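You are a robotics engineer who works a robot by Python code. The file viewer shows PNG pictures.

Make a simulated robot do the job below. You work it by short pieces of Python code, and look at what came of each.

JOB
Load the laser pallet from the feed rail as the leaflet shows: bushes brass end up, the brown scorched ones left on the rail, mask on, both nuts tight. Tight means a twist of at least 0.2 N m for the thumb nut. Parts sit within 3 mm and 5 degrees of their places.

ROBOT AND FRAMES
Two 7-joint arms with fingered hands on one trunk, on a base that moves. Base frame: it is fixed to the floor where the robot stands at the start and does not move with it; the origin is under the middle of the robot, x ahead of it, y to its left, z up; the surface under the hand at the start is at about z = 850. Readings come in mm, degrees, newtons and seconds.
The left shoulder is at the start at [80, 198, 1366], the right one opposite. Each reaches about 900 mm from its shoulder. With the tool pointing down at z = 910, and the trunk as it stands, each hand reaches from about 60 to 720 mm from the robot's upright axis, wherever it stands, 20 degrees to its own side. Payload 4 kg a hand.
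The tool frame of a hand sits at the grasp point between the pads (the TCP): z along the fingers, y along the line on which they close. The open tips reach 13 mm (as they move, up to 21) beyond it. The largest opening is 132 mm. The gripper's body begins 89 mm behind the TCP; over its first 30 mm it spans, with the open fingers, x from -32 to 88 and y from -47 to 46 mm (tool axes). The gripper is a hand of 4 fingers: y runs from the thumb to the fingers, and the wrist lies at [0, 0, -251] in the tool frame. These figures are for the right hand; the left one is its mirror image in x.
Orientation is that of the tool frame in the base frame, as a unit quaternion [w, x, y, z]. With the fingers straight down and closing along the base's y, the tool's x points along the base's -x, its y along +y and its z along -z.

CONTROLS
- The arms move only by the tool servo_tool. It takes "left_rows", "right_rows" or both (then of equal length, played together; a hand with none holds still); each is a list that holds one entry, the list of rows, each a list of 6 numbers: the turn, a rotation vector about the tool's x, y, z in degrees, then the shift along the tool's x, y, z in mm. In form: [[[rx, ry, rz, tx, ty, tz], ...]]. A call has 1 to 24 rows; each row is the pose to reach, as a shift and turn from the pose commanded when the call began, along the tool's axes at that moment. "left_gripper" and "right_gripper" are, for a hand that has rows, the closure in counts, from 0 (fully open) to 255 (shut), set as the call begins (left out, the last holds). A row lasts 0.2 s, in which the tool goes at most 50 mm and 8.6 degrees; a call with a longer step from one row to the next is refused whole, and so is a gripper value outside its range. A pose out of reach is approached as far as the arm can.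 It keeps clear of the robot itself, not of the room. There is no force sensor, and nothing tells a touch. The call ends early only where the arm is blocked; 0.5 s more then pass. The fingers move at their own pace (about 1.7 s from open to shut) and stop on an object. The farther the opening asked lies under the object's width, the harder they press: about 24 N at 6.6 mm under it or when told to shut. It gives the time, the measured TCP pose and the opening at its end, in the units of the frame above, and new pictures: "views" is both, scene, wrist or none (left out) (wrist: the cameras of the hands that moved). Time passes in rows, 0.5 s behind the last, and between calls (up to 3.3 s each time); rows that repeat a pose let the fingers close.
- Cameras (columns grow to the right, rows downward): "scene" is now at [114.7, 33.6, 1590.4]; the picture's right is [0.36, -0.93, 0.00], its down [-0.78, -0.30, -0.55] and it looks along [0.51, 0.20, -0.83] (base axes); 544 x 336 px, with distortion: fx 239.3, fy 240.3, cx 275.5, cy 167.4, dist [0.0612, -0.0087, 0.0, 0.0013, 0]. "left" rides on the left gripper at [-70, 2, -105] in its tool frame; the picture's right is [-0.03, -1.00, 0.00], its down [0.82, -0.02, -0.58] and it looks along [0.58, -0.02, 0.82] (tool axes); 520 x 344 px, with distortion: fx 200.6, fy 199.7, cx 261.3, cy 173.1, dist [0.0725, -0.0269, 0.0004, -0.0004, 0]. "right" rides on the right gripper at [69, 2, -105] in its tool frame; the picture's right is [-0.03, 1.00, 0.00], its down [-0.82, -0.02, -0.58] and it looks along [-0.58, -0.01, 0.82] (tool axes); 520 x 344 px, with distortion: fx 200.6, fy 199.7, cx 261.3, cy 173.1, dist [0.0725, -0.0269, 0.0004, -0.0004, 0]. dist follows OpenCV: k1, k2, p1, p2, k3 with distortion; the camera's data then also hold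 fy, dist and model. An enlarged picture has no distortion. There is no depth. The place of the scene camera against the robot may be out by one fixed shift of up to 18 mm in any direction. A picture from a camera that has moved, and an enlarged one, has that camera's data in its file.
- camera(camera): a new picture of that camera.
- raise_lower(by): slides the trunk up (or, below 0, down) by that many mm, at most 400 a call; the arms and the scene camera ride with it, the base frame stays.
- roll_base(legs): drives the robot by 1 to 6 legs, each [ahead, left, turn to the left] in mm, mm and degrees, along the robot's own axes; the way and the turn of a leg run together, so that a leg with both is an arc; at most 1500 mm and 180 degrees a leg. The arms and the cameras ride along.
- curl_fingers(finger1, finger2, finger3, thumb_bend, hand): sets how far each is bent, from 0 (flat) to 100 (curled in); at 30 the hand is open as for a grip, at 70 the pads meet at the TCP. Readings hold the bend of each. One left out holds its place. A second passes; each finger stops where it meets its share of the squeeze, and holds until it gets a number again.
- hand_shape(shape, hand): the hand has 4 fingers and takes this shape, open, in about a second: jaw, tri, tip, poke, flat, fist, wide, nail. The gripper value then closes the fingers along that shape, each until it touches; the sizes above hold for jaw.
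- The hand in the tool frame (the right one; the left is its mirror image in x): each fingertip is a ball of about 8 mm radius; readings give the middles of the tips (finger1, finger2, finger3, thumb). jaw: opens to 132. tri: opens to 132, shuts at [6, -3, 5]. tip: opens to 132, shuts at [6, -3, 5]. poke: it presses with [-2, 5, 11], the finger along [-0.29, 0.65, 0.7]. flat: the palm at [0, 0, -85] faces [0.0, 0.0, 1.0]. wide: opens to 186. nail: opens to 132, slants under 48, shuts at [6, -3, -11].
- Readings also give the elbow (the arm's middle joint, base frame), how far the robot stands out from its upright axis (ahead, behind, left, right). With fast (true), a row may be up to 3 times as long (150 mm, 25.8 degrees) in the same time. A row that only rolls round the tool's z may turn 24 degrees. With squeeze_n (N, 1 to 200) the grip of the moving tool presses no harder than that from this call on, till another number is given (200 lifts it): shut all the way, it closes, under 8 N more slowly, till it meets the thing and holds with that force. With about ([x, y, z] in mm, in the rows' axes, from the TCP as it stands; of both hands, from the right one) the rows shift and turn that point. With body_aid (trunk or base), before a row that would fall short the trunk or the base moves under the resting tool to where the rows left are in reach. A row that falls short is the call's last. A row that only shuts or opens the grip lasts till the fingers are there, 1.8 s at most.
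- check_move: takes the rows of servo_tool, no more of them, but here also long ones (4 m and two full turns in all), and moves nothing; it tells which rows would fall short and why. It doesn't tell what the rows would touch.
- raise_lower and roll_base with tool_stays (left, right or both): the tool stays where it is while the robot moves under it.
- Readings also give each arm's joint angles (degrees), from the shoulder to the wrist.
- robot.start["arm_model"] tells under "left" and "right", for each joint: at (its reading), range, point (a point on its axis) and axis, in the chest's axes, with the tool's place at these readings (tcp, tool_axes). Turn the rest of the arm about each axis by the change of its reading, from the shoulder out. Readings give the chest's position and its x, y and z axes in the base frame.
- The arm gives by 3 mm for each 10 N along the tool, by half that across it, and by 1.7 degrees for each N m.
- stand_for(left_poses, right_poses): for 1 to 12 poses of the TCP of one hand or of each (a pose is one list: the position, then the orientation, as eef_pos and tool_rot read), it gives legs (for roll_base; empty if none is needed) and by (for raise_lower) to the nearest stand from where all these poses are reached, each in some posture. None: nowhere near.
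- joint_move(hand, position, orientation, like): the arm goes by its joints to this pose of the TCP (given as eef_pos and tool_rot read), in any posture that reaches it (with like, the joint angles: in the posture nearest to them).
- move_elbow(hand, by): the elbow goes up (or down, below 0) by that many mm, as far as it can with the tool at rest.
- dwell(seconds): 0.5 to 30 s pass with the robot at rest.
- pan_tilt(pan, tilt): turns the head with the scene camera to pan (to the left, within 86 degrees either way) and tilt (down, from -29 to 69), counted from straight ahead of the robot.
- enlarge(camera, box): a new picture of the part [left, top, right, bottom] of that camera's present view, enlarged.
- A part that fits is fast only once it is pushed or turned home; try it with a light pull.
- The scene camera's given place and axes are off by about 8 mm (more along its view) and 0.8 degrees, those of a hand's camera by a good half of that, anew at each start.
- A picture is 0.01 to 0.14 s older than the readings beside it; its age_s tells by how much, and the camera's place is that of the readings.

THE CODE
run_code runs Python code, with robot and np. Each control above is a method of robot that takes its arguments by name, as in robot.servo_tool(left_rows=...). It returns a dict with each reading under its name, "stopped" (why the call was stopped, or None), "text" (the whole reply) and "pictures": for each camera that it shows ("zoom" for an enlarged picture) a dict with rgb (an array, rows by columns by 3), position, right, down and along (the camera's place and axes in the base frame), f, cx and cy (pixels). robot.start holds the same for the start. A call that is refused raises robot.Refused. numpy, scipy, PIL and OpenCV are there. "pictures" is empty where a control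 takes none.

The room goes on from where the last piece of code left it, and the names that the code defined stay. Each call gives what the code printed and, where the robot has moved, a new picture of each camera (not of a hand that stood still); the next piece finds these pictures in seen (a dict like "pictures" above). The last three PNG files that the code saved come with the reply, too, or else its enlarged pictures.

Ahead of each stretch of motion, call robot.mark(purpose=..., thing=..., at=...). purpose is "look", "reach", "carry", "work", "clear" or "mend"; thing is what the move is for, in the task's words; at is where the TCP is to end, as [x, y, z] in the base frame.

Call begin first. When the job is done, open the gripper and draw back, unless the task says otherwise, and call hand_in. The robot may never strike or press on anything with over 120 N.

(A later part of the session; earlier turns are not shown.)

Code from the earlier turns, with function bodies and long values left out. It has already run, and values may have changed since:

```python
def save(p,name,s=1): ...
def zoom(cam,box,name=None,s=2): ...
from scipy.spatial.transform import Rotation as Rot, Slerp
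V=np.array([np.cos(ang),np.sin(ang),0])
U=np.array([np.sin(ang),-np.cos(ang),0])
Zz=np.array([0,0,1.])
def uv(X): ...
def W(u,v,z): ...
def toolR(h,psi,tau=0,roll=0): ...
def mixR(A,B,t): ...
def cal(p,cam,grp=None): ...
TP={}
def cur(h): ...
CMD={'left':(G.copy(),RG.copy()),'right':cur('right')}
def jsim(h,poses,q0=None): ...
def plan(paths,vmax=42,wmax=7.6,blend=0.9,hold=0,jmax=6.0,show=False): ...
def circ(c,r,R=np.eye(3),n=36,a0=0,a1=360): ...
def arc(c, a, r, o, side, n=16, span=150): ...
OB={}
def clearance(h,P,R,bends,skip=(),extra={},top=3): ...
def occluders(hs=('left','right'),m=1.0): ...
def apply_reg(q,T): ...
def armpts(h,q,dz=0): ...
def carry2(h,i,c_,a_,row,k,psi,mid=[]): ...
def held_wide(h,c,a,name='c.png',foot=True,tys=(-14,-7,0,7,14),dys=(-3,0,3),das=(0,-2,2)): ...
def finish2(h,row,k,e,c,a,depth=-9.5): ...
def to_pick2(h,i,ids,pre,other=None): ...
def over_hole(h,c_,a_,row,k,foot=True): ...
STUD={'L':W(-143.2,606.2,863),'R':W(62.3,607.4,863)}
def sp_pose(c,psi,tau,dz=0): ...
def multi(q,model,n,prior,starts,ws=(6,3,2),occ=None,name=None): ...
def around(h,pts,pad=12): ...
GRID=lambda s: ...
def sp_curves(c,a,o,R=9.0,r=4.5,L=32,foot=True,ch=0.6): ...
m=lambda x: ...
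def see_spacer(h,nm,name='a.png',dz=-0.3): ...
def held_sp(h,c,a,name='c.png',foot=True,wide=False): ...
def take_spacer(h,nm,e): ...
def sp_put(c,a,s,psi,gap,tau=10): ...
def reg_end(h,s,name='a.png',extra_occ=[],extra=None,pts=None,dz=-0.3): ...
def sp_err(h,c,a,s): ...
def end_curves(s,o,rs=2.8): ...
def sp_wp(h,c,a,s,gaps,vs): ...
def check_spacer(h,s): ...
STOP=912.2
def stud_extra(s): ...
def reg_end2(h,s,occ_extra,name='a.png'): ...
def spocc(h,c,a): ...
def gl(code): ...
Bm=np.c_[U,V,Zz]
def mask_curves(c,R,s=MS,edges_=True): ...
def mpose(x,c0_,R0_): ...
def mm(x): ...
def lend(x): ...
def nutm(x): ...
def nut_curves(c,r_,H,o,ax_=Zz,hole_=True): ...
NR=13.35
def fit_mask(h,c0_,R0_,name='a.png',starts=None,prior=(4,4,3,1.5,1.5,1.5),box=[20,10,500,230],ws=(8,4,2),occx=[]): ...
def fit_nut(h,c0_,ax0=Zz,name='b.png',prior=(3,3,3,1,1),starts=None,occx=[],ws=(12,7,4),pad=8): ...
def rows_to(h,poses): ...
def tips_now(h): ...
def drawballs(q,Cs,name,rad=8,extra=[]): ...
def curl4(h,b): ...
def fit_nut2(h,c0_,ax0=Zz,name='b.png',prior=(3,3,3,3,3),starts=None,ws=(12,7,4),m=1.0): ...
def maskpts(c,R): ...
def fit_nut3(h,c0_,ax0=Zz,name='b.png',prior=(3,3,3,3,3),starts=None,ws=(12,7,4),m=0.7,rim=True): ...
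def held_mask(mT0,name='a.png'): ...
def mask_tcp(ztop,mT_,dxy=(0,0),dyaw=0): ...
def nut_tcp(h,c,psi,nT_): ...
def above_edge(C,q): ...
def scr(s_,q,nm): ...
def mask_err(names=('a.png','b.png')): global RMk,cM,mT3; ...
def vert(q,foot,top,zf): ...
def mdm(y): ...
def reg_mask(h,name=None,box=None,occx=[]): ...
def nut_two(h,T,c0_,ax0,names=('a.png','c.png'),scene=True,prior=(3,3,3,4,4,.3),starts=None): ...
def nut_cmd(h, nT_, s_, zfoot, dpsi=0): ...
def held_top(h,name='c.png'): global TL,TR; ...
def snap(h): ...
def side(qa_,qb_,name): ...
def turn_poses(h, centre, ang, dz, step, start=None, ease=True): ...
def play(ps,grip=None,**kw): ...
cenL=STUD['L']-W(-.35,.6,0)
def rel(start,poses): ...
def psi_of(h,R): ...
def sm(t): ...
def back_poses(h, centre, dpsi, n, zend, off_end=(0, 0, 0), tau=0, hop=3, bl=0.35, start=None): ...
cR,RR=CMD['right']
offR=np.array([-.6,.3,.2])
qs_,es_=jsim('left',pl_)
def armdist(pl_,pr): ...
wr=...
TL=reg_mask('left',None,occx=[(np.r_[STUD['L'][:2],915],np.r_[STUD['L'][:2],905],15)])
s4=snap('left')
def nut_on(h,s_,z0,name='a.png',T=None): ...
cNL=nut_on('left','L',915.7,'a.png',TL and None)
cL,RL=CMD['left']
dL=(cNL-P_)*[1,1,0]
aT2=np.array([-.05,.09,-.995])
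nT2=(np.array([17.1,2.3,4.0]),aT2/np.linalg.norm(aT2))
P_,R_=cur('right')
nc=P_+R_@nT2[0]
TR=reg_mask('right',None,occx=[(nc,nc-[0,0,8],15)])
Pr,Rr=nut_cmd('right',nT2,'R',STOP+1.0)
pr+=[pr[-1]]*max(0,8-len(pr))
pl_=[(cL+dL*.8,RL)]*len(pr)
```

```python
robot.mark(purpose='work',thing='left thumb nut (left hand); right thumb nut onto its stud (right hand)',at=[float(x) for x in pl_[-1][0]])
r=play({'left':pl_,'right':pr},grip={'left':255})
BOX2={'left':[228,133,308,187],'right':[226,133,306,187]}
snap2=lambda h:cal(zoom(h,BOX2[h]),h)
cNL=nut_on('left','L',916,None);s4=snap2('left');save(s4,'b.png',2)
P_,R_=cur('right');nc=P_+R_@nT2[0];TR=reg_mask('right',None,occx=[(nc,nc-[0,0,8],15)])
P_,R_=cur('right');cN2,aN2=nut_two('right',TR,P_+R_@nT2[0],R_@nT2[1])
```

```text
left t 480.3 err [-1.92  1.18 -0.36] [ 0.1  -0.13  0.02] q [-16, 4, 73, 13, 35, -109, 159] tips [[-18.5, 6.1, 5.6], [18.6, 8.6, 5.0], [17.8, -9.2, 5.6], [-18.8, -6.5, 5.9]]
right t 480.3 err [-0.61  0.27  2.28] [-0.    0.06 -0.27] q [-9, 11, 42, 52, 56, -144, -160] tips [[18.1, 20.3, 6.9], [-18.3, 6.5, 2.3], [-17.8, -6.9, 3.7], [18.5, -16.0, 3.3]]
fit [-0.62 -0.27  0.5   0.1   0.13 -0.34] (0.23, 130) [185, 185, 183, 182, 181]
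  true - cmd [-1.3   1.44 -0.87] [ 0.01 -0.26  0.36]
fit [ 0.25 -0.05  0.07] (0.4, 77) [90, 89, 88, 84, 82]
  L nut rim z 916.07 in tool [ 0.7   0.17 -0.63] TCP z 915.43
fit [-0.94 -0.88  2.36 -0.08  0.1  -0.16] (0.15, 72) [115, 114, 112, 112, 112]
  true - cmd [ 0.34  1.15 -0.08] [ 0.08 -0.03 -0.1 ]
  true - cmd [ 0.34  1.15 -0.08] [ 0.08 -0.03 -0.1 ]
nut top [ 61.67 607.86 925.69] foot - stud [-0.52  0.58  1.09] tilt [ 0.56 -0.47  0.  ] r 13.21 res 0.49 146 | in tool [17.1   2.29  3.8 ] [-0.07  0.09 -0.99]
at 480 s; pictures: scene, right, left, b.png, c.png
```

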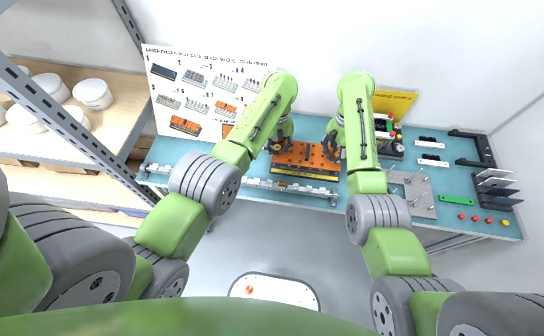

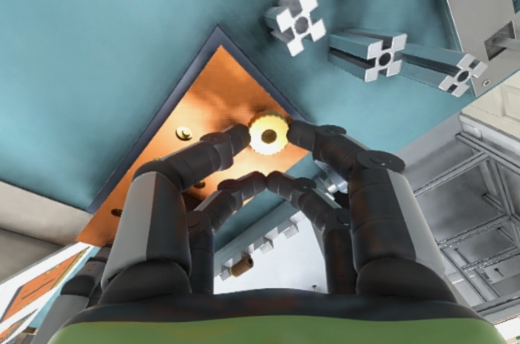

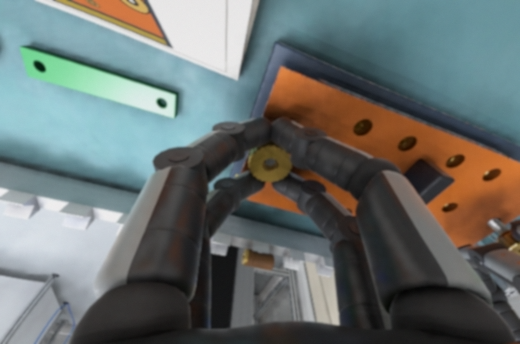

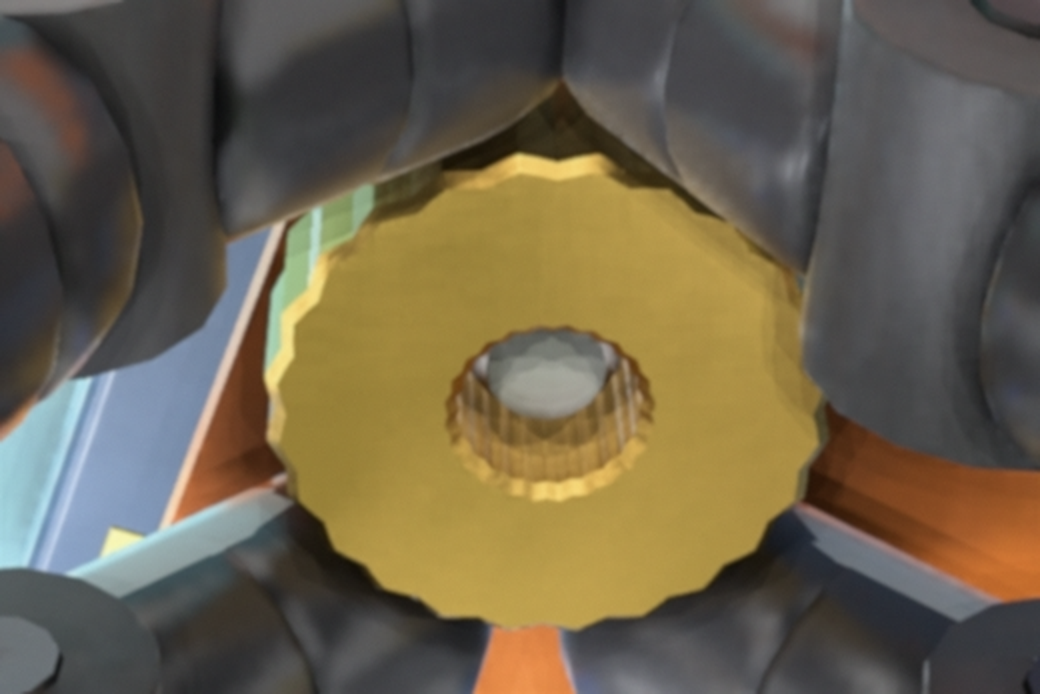

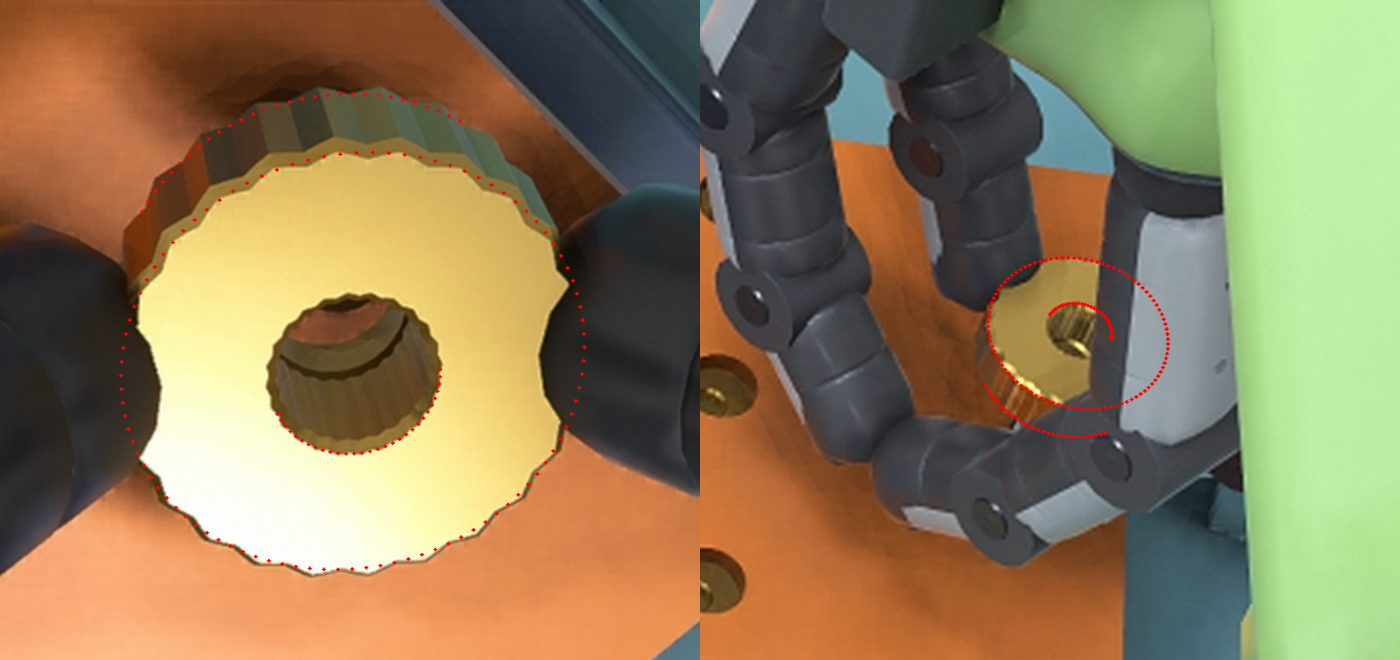

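```python
def roll_poses(h,ang,n,start=None,dz=0,ease=(True,True)):
    P0,R0_=start or CMD[h];w=np.ones(n)
    if ease[0]: w[0]=.35;w[1]=.75
    if ease[1]: w[-1]=.35;w[-2]=.75
    return [(P0+[0,0,dz*t],R0_@Rot.from_rotvec([0,0,np.radians(ang*t)]).as_matrix()) for t in np.cumsum(w)/w.sum()]
cR,RR=CMD['right'];dxy=W(.4,-.45,0)
pr=[(cR+dxy*min(1,(i+1)/2)+[0,0,-z_],RR) for i,z_ in enumerate([.3,.7,1.3,2,2.8,3.6,4.4,5.2,5.8,6.2])]
pl_=roll_poses('left',160,10)
r=play({'left':pl_,'right':pr})
cNL=nut_on('left','L',915.2,'a.png');s5=snap2('left');side(s4,s5,'b.png')
held_top('right','c.png');
```

```text
left t 483.6 err [-0.32 -0.58 -0.19] [-0.05 -0.32  0.09] q [-16, 5, 60, 32, 40, -119, 5] tips [[-17.5, 4.2, 4.8], [18.0, 2.6, 3.6], [18.6, -2.6, 3.6], [-18.6, -1.7, 4.5]]
right t 483.6 err [-0.94  1.41 -0.13] [-0.04 -0.   -0.13] q [-9, 11, 41, 52, 55, -142, -161] tips [[18.1, 20.3, 6.9], [-18.3, 6.5, 2.3], [-17.8, -6.9, 3.7], [18.5, -16.0, 3.3]]
fit [ 1.1  -1.12  0.39 -0.37 -0.01 -0.23] (0.16, 131) [196, 194, 193, 191, 191]
  true - cmd [-1.43  0.54 -0.57] [ 0.33 -0.31  0.32]
fit [-0.32 -0.2   0.26] (0.3, 70) [93, 93, 92, 91, 90]
  L nut rim z 915.46 in tool [ 0.26 -0.27  0.27] TCP z 915.73
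fit [-1.09 -0.19 -0.04 -0.04  0.04 -0.01] (0.14, 81) [131, 130, 128, 128, 127]
  true - cmd [ 0.15  1.59 -0.09] [ 0.   -0.04 -0.12]
fit [ 0.   -0.05  0.32  2.25 -2.57] (0.39, 80) [98, 97, 95, 95, 93]
nut top in tool [17.05  2.37  3.69] axis [-0.11  0.08 -0.99] world [ 60.81 607.58 919.52] tilt [ 2.02 -2.45  0.  ]
  true nut top [ 61.9 607.8 919.6] gap to mask 8.78
at 484 s; pictures: scene, right, left, a.png, b.png, c.png
```

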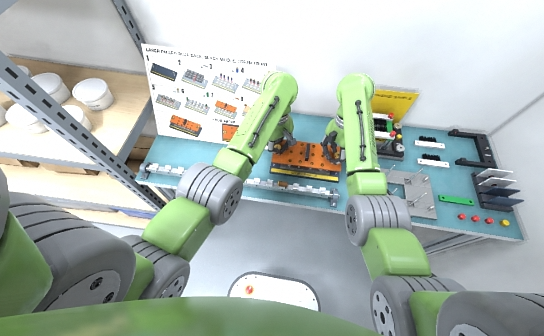

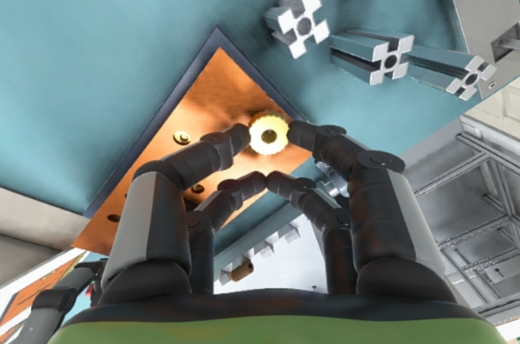

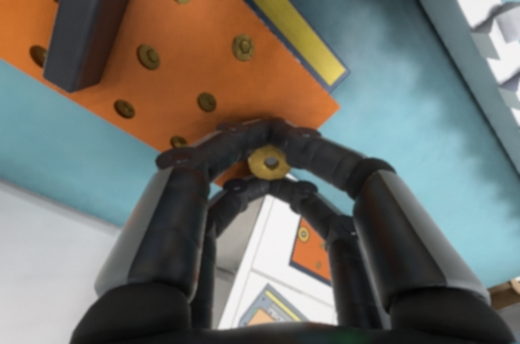

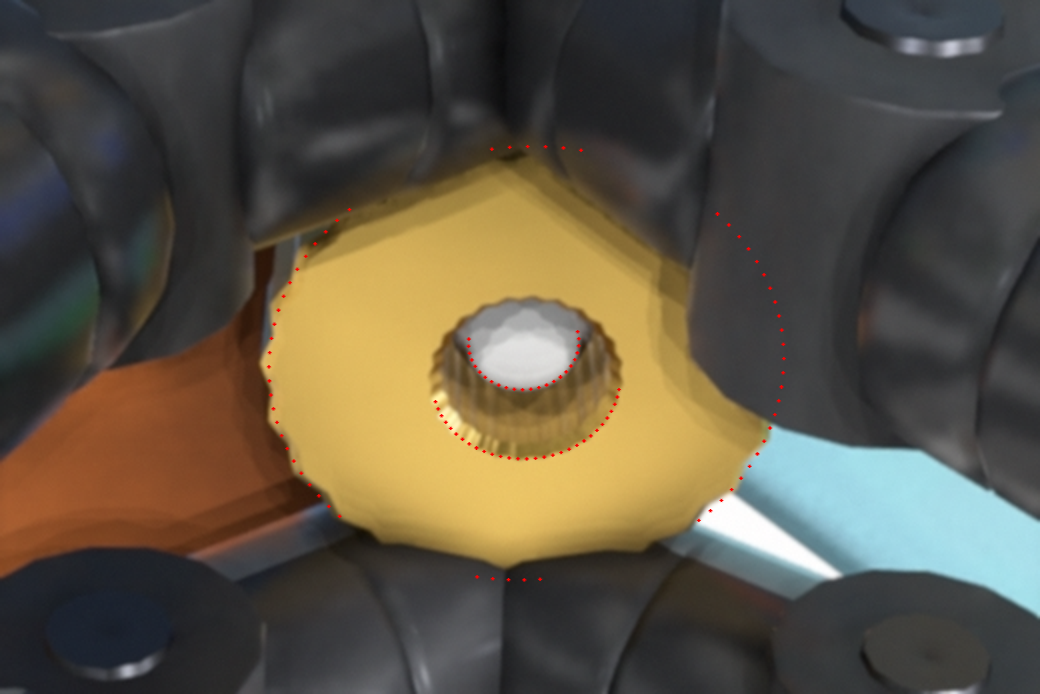

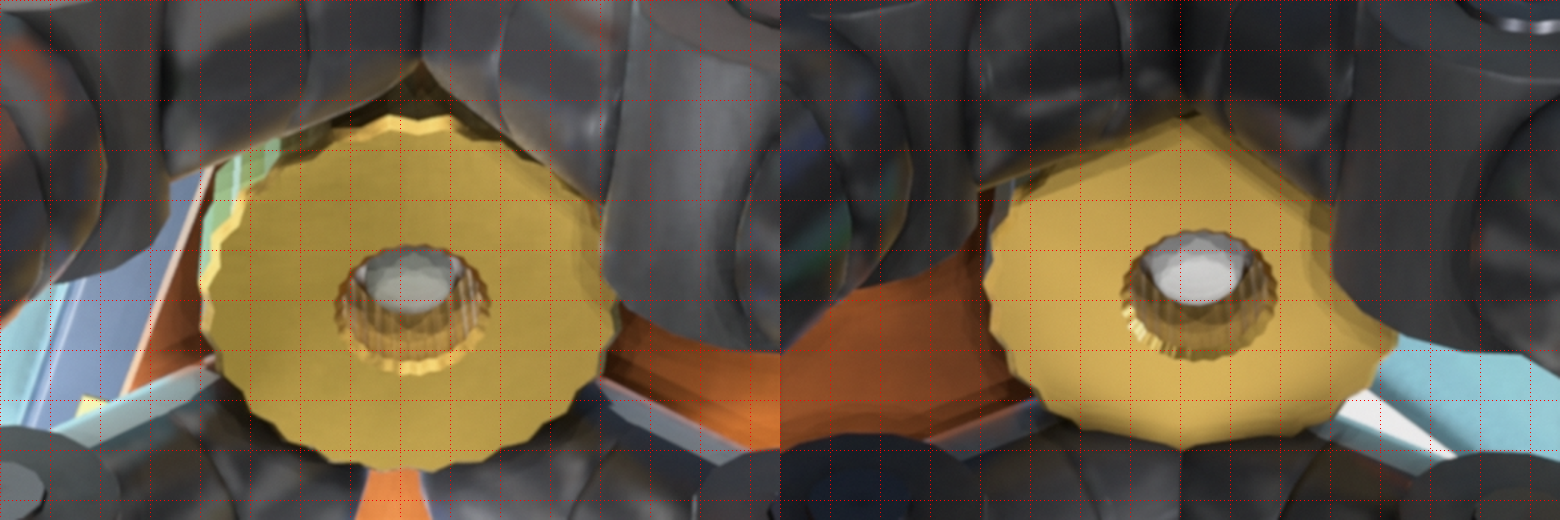

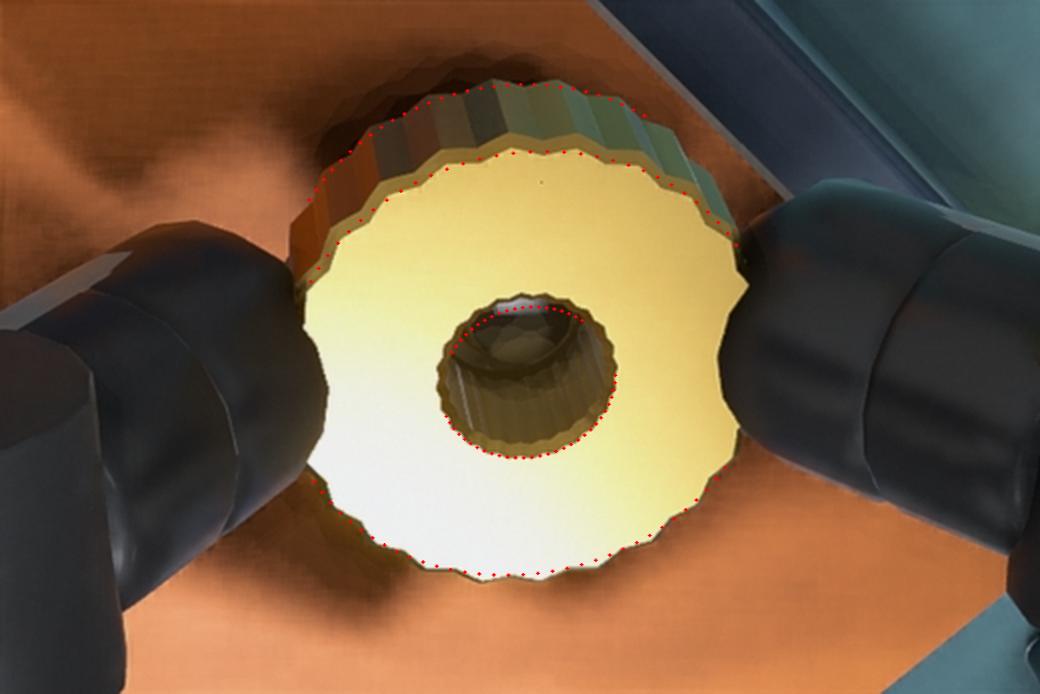

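```python
cR,RR=CMD['right'];dxy=W(.25,-.3,0)
pr=[(cR+dxy*min(1,(i+1)/2)+[0,0,-z_],RR) for i,z_ in enumerate([.3,.7,1.2,1.7,2.2,2.6,3.0,3.3,3.5,3.5])]
pl_=roll_poses('left',162,10)
s6=snap('right')
r=play({'left':pl_,'right':pr})
cNL=nut_on('left','L',914.7,'a.png')
held_top('right',None);s7=snap('right');side(s6,s7,'b.png')
cenR=STUD['R']-W(.3,1.2,0)
ps=turn_poses('right',cenR,180,-.5,8.4)
print([(round(psi_of('right',R)%360),clearance('right',P+W(.3,1.2,0),R,[62,71,71,64],('stR','spR','mask','strips','pallet'),{},1)[0][:2]) for P,R in ps])
```

```text
left t 486.1 err [-0.59  0.03  0.22] [ 0.08  0.03 -0.18] q [-16, 10, 42, 51, 46, -129, -151] tips [[-17.5, 4.2, 4.8], [18.0, 2.6, 3.6], [18.6, -2.6, 3.6], [-19.6, -2.2, 3.9]]
right t 486.1 err [-2.18  0.88  1.61] [-0.   -0.02 -0.27] q [-9, 11, 40, 53, 54, -142, -162] tips [[17.1, 20.9, 7.4], [-18.3, 6.5, 2.3], [-17.8, -6.9, 3.7], [18.0, -14.5, 3.9]]
fit [-0.36 -0.78  1.13 -0.18 -0.06  0.31] (0.3, 58) [73, 72, 72, 72, 72]
  true - cmd [-0.22  0.8  -0.91] [ 0.25  0.09 -0.49]
fit [ 0.92 -0.03  0.17] (0.41, 65) [88, 87, 86, 86, 86]
  L nut rim z 914.87 in tool [-0.25  0.24  0.52] TCP z 915.39
fit [-1.91 -1.01  1.31 -0.02  0.06 -0.1 ] (0.16, 78) [134, 131, 130, 128, 127]
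  true - cmd [-0.27  1.89  0.3 ] [ 0.02 -0.08 -0.17]
fit [ 0.46 -0.43  0.9  -0.45 -5.21] (0.44, 83) [94, 93, 90, 90, 89]
nut top in tool [17.06  3.01  3.16] axis [-0.11  0.02 -0.99] world [ 60.3  606.34 918.36] tilt [-0.63 -5.1   0.  ]
  true nut top [ 62.2 607.4 917.1] gap to mask 6.27
[(312, (32.3, 'P1')), (304, (35.0, 'P1')), (295, (37.2, 'P1')), (287, (34.5, 'P1')), (279, (31.7, 'P1')), (271, (28.9, 'P1')), (263, (25.8, 'P1')), (255, (22.3, 'P1')), (246, (17.7, 'P1')), (238, (13.5, 'P1')), (230, (9.9, 'P1')), (222, (7.2, 'P1')), (214, (5.5, 'P1')), (205, (5.2, 'P1')), (197, (6.9, 'P1')), (189, (9.7, 'P1')), (181, (7.2, 'P1')), (173, (4.5, 'P1')), (165, (3.6, 'P1')), (156, (2.1, 'P1')), (148, (-0.1, 'P1')), (140, (-2.0, 'P1')), (136, (-2.5, 'P1'))]
at 486 s; pictures: scene, right, left, a.png, b.png
```

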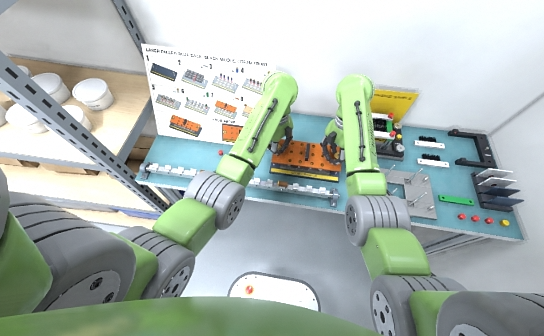

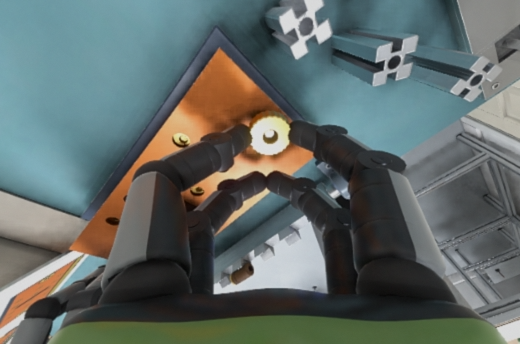

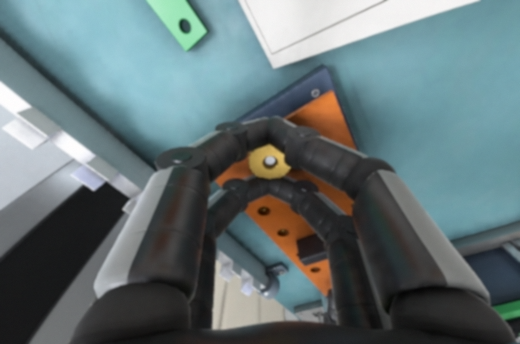

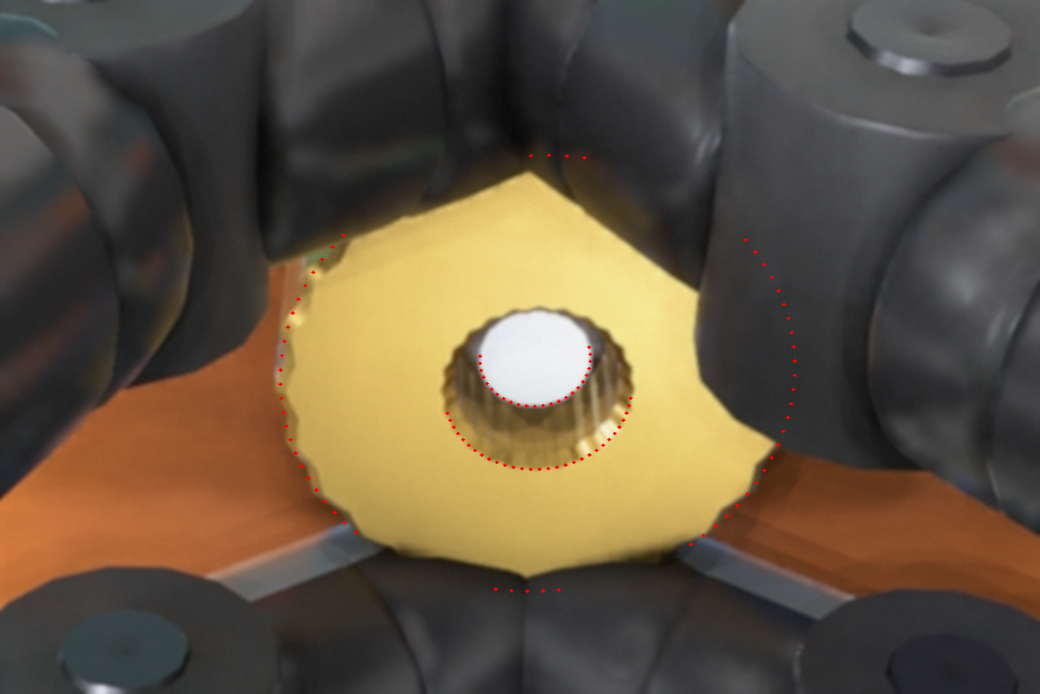

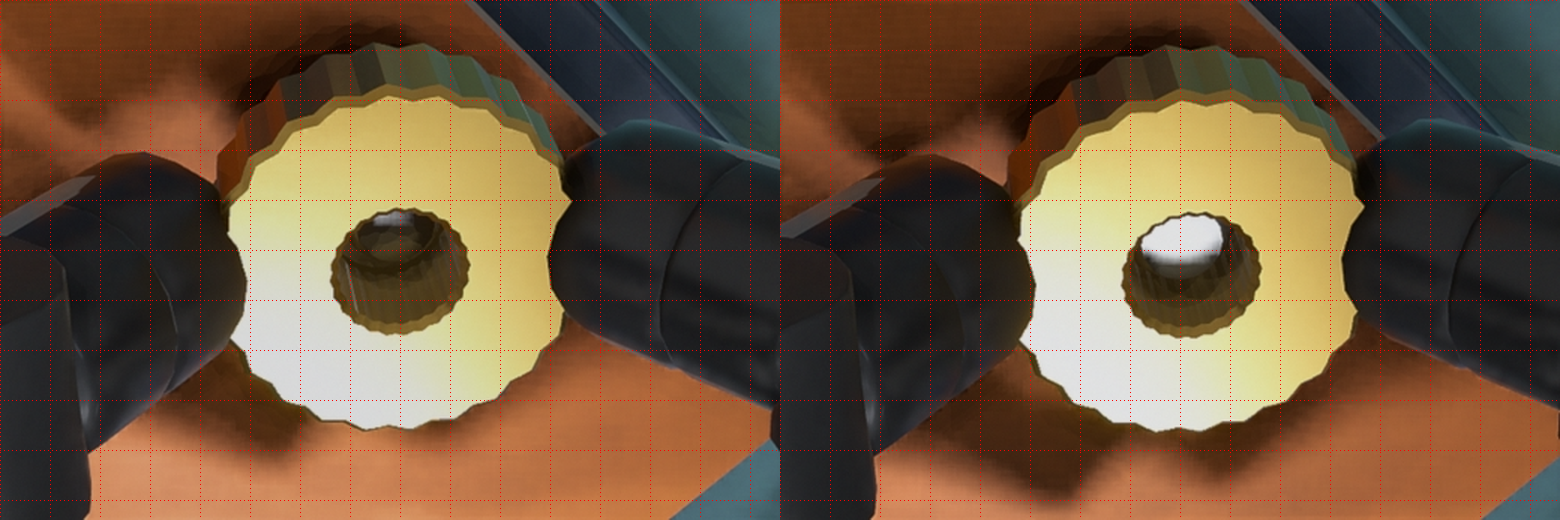

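```python
cenR=STUD['R']-W(0,1.5,0);cR,RR=CMD['right']
ps=turn_poses('right',cenR,133,-.5,7.5,start=(cR+[0,0,-.9],RR));n_=len(ps)
pl_=[CMD['left']]*2+roll_poses('left',-322,n_-2)
qs_,es_=jsim('right',ps);print(n_,es_.max().round(1),qs_.min(0).round(),qs_.max(0).round(),armdist(pl_,ps).min())
print(min(clearance('right',P+W(0,1.5,.3),R,[62,71,71,65],('stR','spR','mask','strips','pallet'),{},1)[0] for P,R in ps))
t_=robot.check_move(left_rows=rows_to('left',pl_),right_rows=rows_to('right',ps))['text'];print(t_[:200]);assert t_.startswith('every')
robot.mark(purpose='work',thing='both thumb nuts',at=[float(x) for x in ps[-1][0]])
r=play({'left':pl_,'right':ps},grip={'left':228})
cNL=nut_on('left','L',914.9,'a.png')
cNR=nut_on('right','R',916.6,'c.png');s8=snap('right');side(s7,s8,'b.png')
```

```text
19 0.2 [  -9.    2.   41.   41.   46. -141. -159.] [  -3.   11.   57.   52.   55. -120.  -48.] 187
(4.1, 'P1', 'DIP')
every row is in reach
left fingertips at the last pose, as now bent (base frame): [[564.0, 301.0, 912.0], [535.0, 281.0, 914.0], [538.0, 276.0, 914.0], [569.0, 297.0, 913.0]]
right fingertips at the l
left t 490.3 err [-0.76  0.42  0.74] [ 0.01 -0.14  0.18] q [-16, 6, 79, 1, 32, -103, 157] tips [[-17.3, 18.3, 4.8], [18.1, 18.6, 5.2], [18.0, -18.5, 5.0], [-18.5, -17.5, 4.9]]
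right t 490.3 err [-2.3   1.46  0.39] [-0.13  0.16  0.04] q [-3, 2, 58, 39, 46, -119, -49] tips [[17.9, 19.2, 6.2], [-18.3, 6.5, 2.3], [-17.8, -6.9, 3.7], [18.5, -18.0, 6.0]]
fit [-0.44 -0.81  1.14  0.22  0.2  -0.44] (0.2, 123) [178, 178, 177, 176, 175]
  true - cmd [-0.32  1.23 -0.4 ] [-0.21 -0.34  0.62]
fit [ 0.34 -0.07  0.01] (0.38, 106) [101, 99, 99, 98, 98]
  L nut rim z 914.91 in tool [0.22 0.96 0.99] TCP z 915.9
fit [-1.36  0.97  0.24  0.14  0.   -0.27] (0.19, 200) [290, 288, 288, 286, 286]
  true - cmd [-0.93  0.49  0.15] [-0.27  0.16  0.3 ]
fit [-0.03  0.06 -0.32] (0.58, 94) [98, 97, 95, 95, 94]
  R nut rim z 916.28 in tool [16.16  1.84  2.39] TCP z 919.29
at 490 s; pictures: scene, right, left, a.png, c.png, b.png
```

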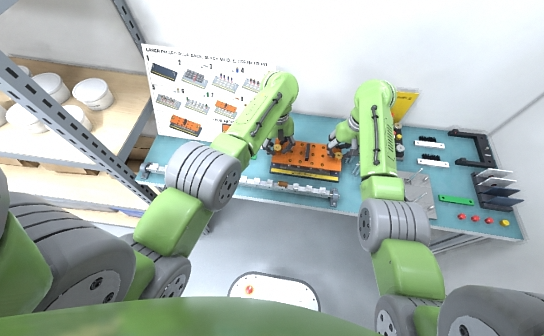

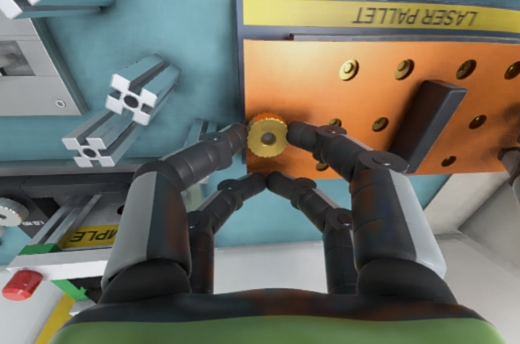

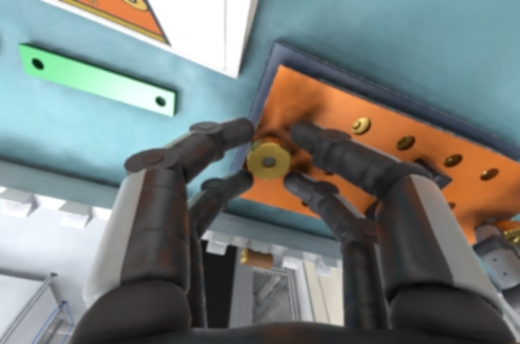

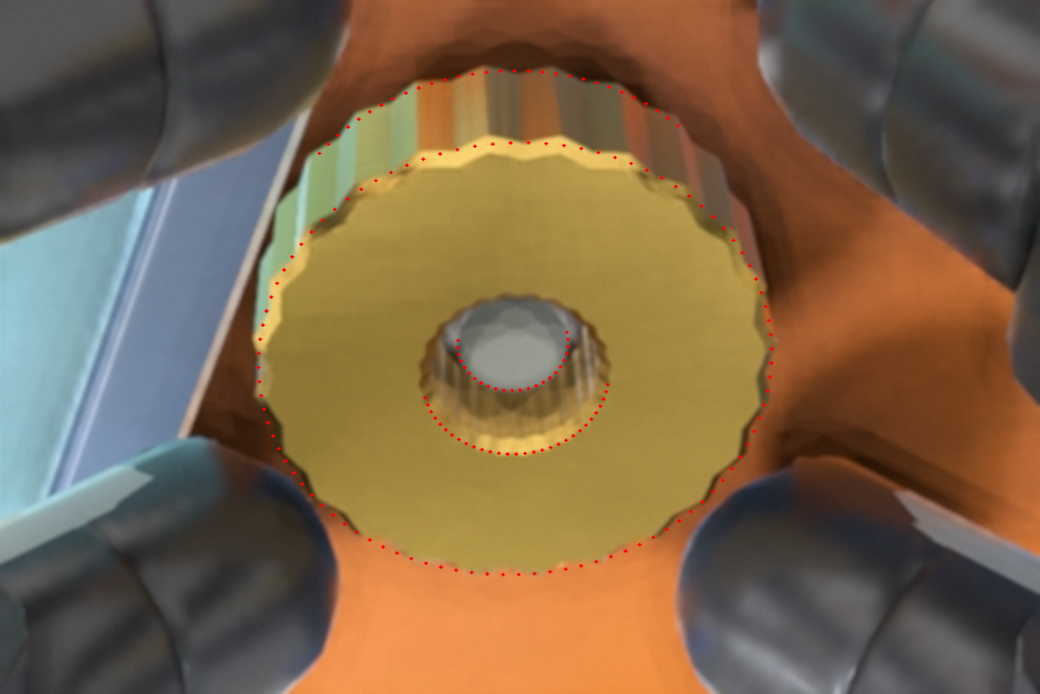

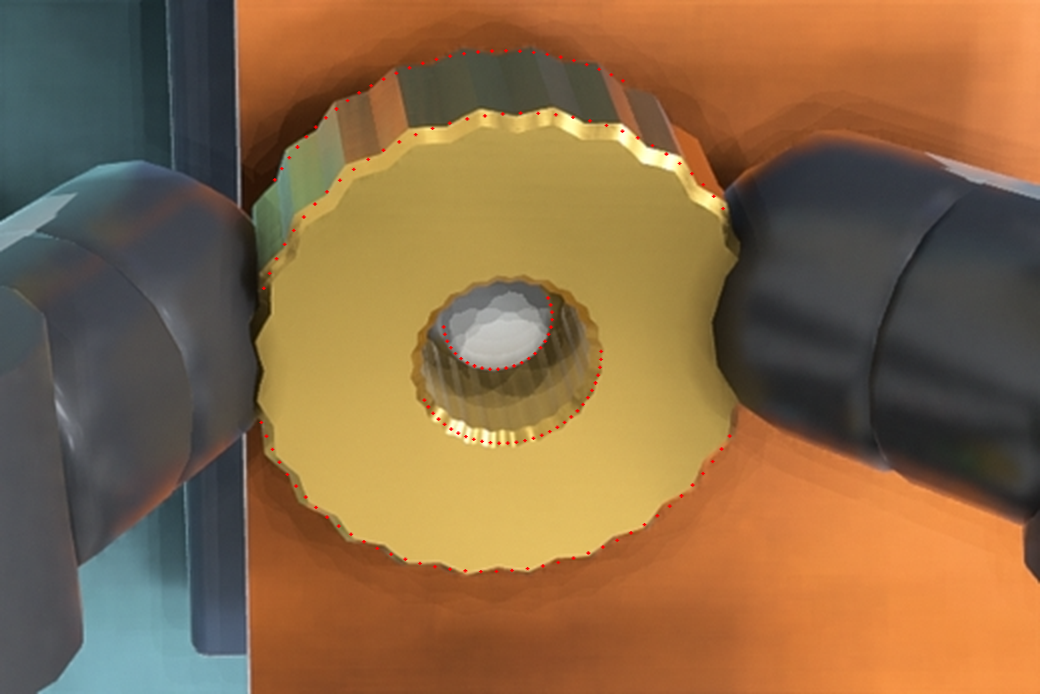

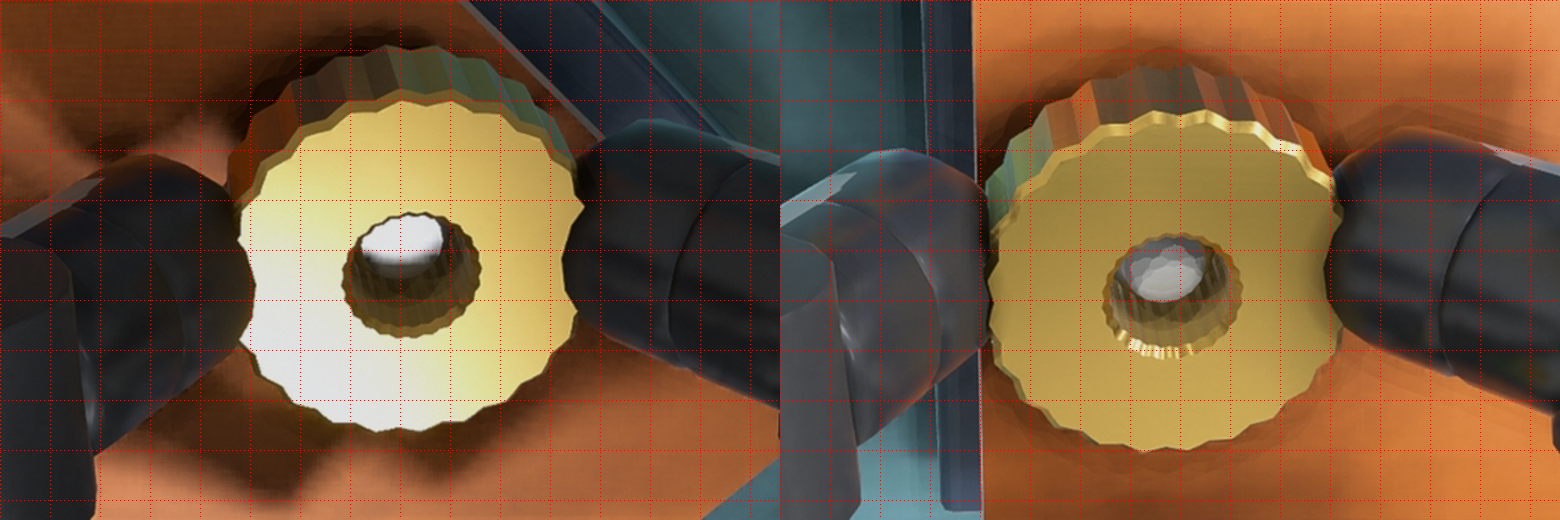

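```python
cenR=STUD['R']-W(-.3,1.0,0)
pr=[CMD['right']]+back_poses('right',cenR,137,20,917.2,hop=6,bl=.45)
cL,RL=CMD['left'];st_=(cL+[0,0,-.5],RL);pl_=[st_]*5+roll_poses('left',324,16,start=st_)
qs_,es_=jsim('right',pr);print(es_.max().round(1),qs_[-1].round(),qs_.min(0).round(),qs_.max(0).round(),armdist(pl_,pr).min())
print([clearance('right',P+W(-.5,.8,0),R,[59.3]*4,('stR','spR','mask','strips','pallet'),{},1)[0][0] for P,R in pr])
print([np.round(R.T@(np.r_[cenR[:2],P[2]]-P),0)[:2].tolist() for P,R in pr[:10]])
t_=robot.check_move(left_rows=rows_to('left',pl_),right_rows=rows_to('right',pr))['text'];print(t_[:100]);assert t_.startswith('every')
```

```text
0.2 [  -6.   10.   35.   62.   51. -136. -172.] [  -6.    1.   35.   40.   45. -136. -172.] [  -3.   10.   59.   62.   51. -118.  -49.] 201
[3.3, 6.7, 11.0, 9.7, 8.8, 8.0, 6.9, 5.7, 4.5, 4.1, 5.5, 8.2, 11.6, 15.3, 19.2, 23.2, 24.1, 21.9, 18.6, 15.4, 14.2]
[[17.0, 3.0], [16.0, 3.0], [14.0, 2.0], [12.0, 2.0], [10.0, 2.0], [7.0, 1.0], [4.0, 1.0], [2.0, 0.0], [1.0, 0.0], [0.0, 0.0]]
every row is in reach
left fingertips at the last pose, as now bent (base frame): [[541.0, 311.0, 91
at 490 s; pictures: scene
```

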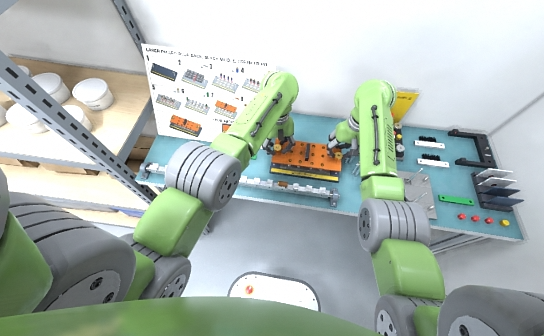

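```python
pr=back_poses('right',cenR,127,21,917.0,hop=10,bl=.45)
print([clearance('right',P+W(-.5,.8,0),R,[59.3]*4,('stR','spR','mask','strips','pallet'),{},1)[0][0] for P,R in pr])
r=play({'left':pl_,'right':pr},grip={'left':255,'right':186})
cNL=nut_on('left','L',913.8,'a.png')
cNR=nut_on('right','R',916.3,'b.png')
```

```text
[7.9, 12.9, 12.1, 11.6, 11.1, 10.4, 9.4, 8.1, 6.9, 6.4, 7.2, 9.0, 11.5, 14.4, 17.5, 20.8, 24.2, 25.4, 22.7, 18.4, 15.9]
left t 495.0 err [-1.15  0.56  0.56] [ 0.11 -0.13 -0.31] q [-16, 7, 50, 44, 44, -125, -156] tips [[-18.0, 3.5, 4.9], [18.5, 4.0, 4.9], [17.8, -1.7, 4.5], [-19.3, -1.6, 2.7]]
right t 495.0 err [-0.42 -0.73  1.25] [ 0.27  0.16 -0.07] q [-6, 5, 45, 55, 48, -132, -165] tips [[17.6, 25.6, 5.7], [-18.2, 24.9, 4.9], [-17.9, -26.1, 5.6], [18.9, -25.7, 5.4]]
fit [-0.71  0.09  1.   -1.05  0.    0.02] (0.24, 59) [82, 82, 81, 81, 80]
  true - cmd [-0.44  0.49 -0.44] [ 1.15 -0.13 -0.33]
fit [ 0.9  -0.57 -0.03] (0.31, 64) [72, 71, 71, 70, 69]
  L nut rim z 913.77 in tool [0.07 0.35 1.58] TCP z 915.36
fit [-1.2  -1.78  0.67 -0.07  0.11 -0.17] (0.08, 68) [116, 100, 100, 99, 98]
  true - cmd [0.77 1.06 0.58] [0.34 0.06 0.1 ]
fit [-1.72 -1.69 -3.53] (0.28, 98) [140, 101, 101, 101, 99]
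  R nut rim z 912.77 in tool [-3.28 -0.44  4.8 ] TCP z 917.58
at 495 s; pictures: scene, right, left, a.png, b.png
```

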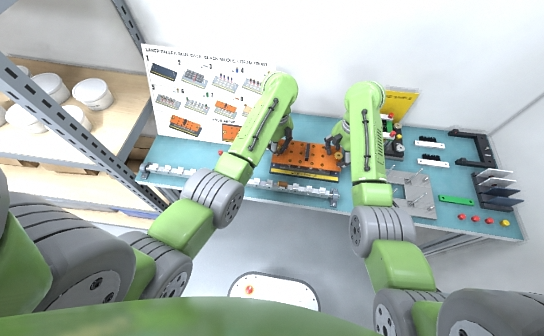

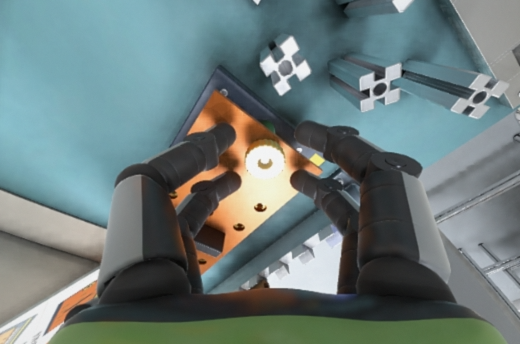

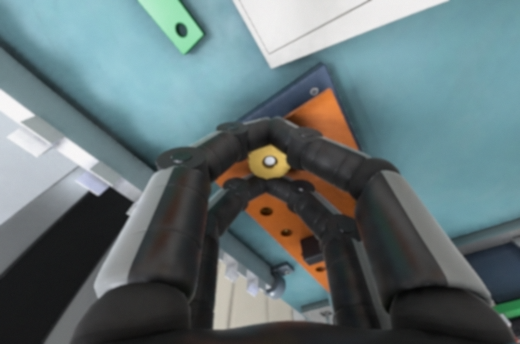

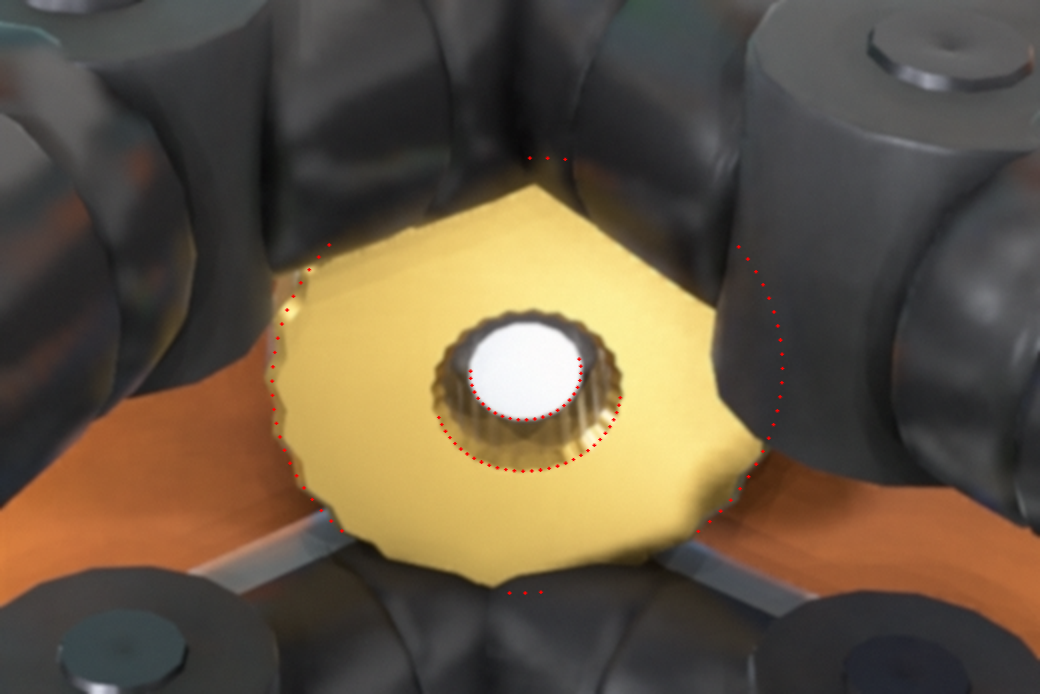

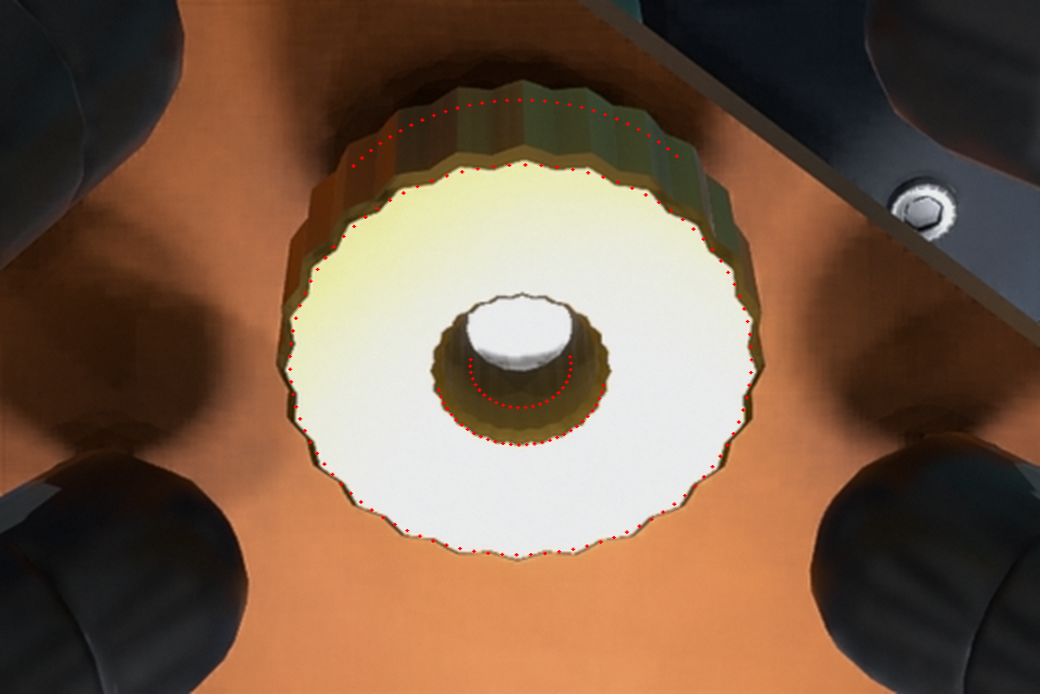

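```python
def nut_z(h,s_,z0,name=None,T=None):
    S=STUD[s_][:2];T=T or reg_mask(h,None,occx=[(np.r_[S,z0],np.r_[S,z0-8],15)]);P,R=cur(h);TP_=(P.copy(),R.copy())
    c0_=np.r_[S,z0];q=apply_reg(around(h,[T[0]@(c0_+Bm@[a_,b_,0])+T[1] for a_ in(-13,13) for b_ in(-13,13)],4),T);TP[h]=TP_;o=q['position'];occ=occluders([h],.7)
    def md(x):
        c=c0_+Bm@x[:3];tip=np.r_[S,STOP]+Bm@[x[0],x[1],0]
        return [arc(c+[0,0,.5],Zz,4.85+x[3],o,-1,n=50,span=250),arc(tip,Zz,2.93,o,-1,n=40,span=220)]
    x=multi(q,md,4,[1,1,1,.05],[np.array([a_,b_,c_]) for a_ in(-.6,0,.6) for b_ in(-.6,0,.6) for c_ in(-.5,.5)],ws=(8,5,3),occ=occ,name=name)
    c=c0_+Bm@x[:3];nut_z.q=q;nut_z.T=T
    with np.printoptions(precision=2): print(' ',s_,'nut rim z',round(c[2],2),'in tool',R.T@(c-P),'TCP z',round(P[2],2))
    return c
cNR=nut_z('right','R',916.3,'a.png');TR=nut_z.T
qP2=apply_reg(cal(zoom('right',[245,25,335,100]),'right'),TR)
drawballs(qP2,[],'b.png',extra=[OB['P1'][OB['P1'][:,2]>912]])
cNL=nut_z('left','L',913.8,'c.png')
```

```text
fit [-1.21 -1.78  0.67 -0.07  0.1  -0.17] (0.09, 69) [116, 102, 100, 99, 99]
  true - cmd [0.78 1.06 0.59] [0.34 0.06 0.09]
fit [0.26 0.   0.04 0.1 ] (0.24, 90) [120, 120, 120, 120, 120]
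  R nut rim z 916.34 in tool [-0.67 -0.48  1.24] TCP z 917.59
fit [-0.7   0.08  0.96 -1.01 -0.03  0.01] (0.24, 59) [81, 81, 81, 80, 80]
  true - cmd [-0.45  0.5  -0.4 ] [ 1.12 -0.1  -0.32]
fit [ 0.9  -0.58 -0.2   0.1 ] (0.28, 88) [115, 115, 115, 115, 115]
  L nut rim z 913.6 in tool [0.09 0.35 1.8 ] TCP z 915.4
at 495 s; pictures: a.png, b.png, c.png
```

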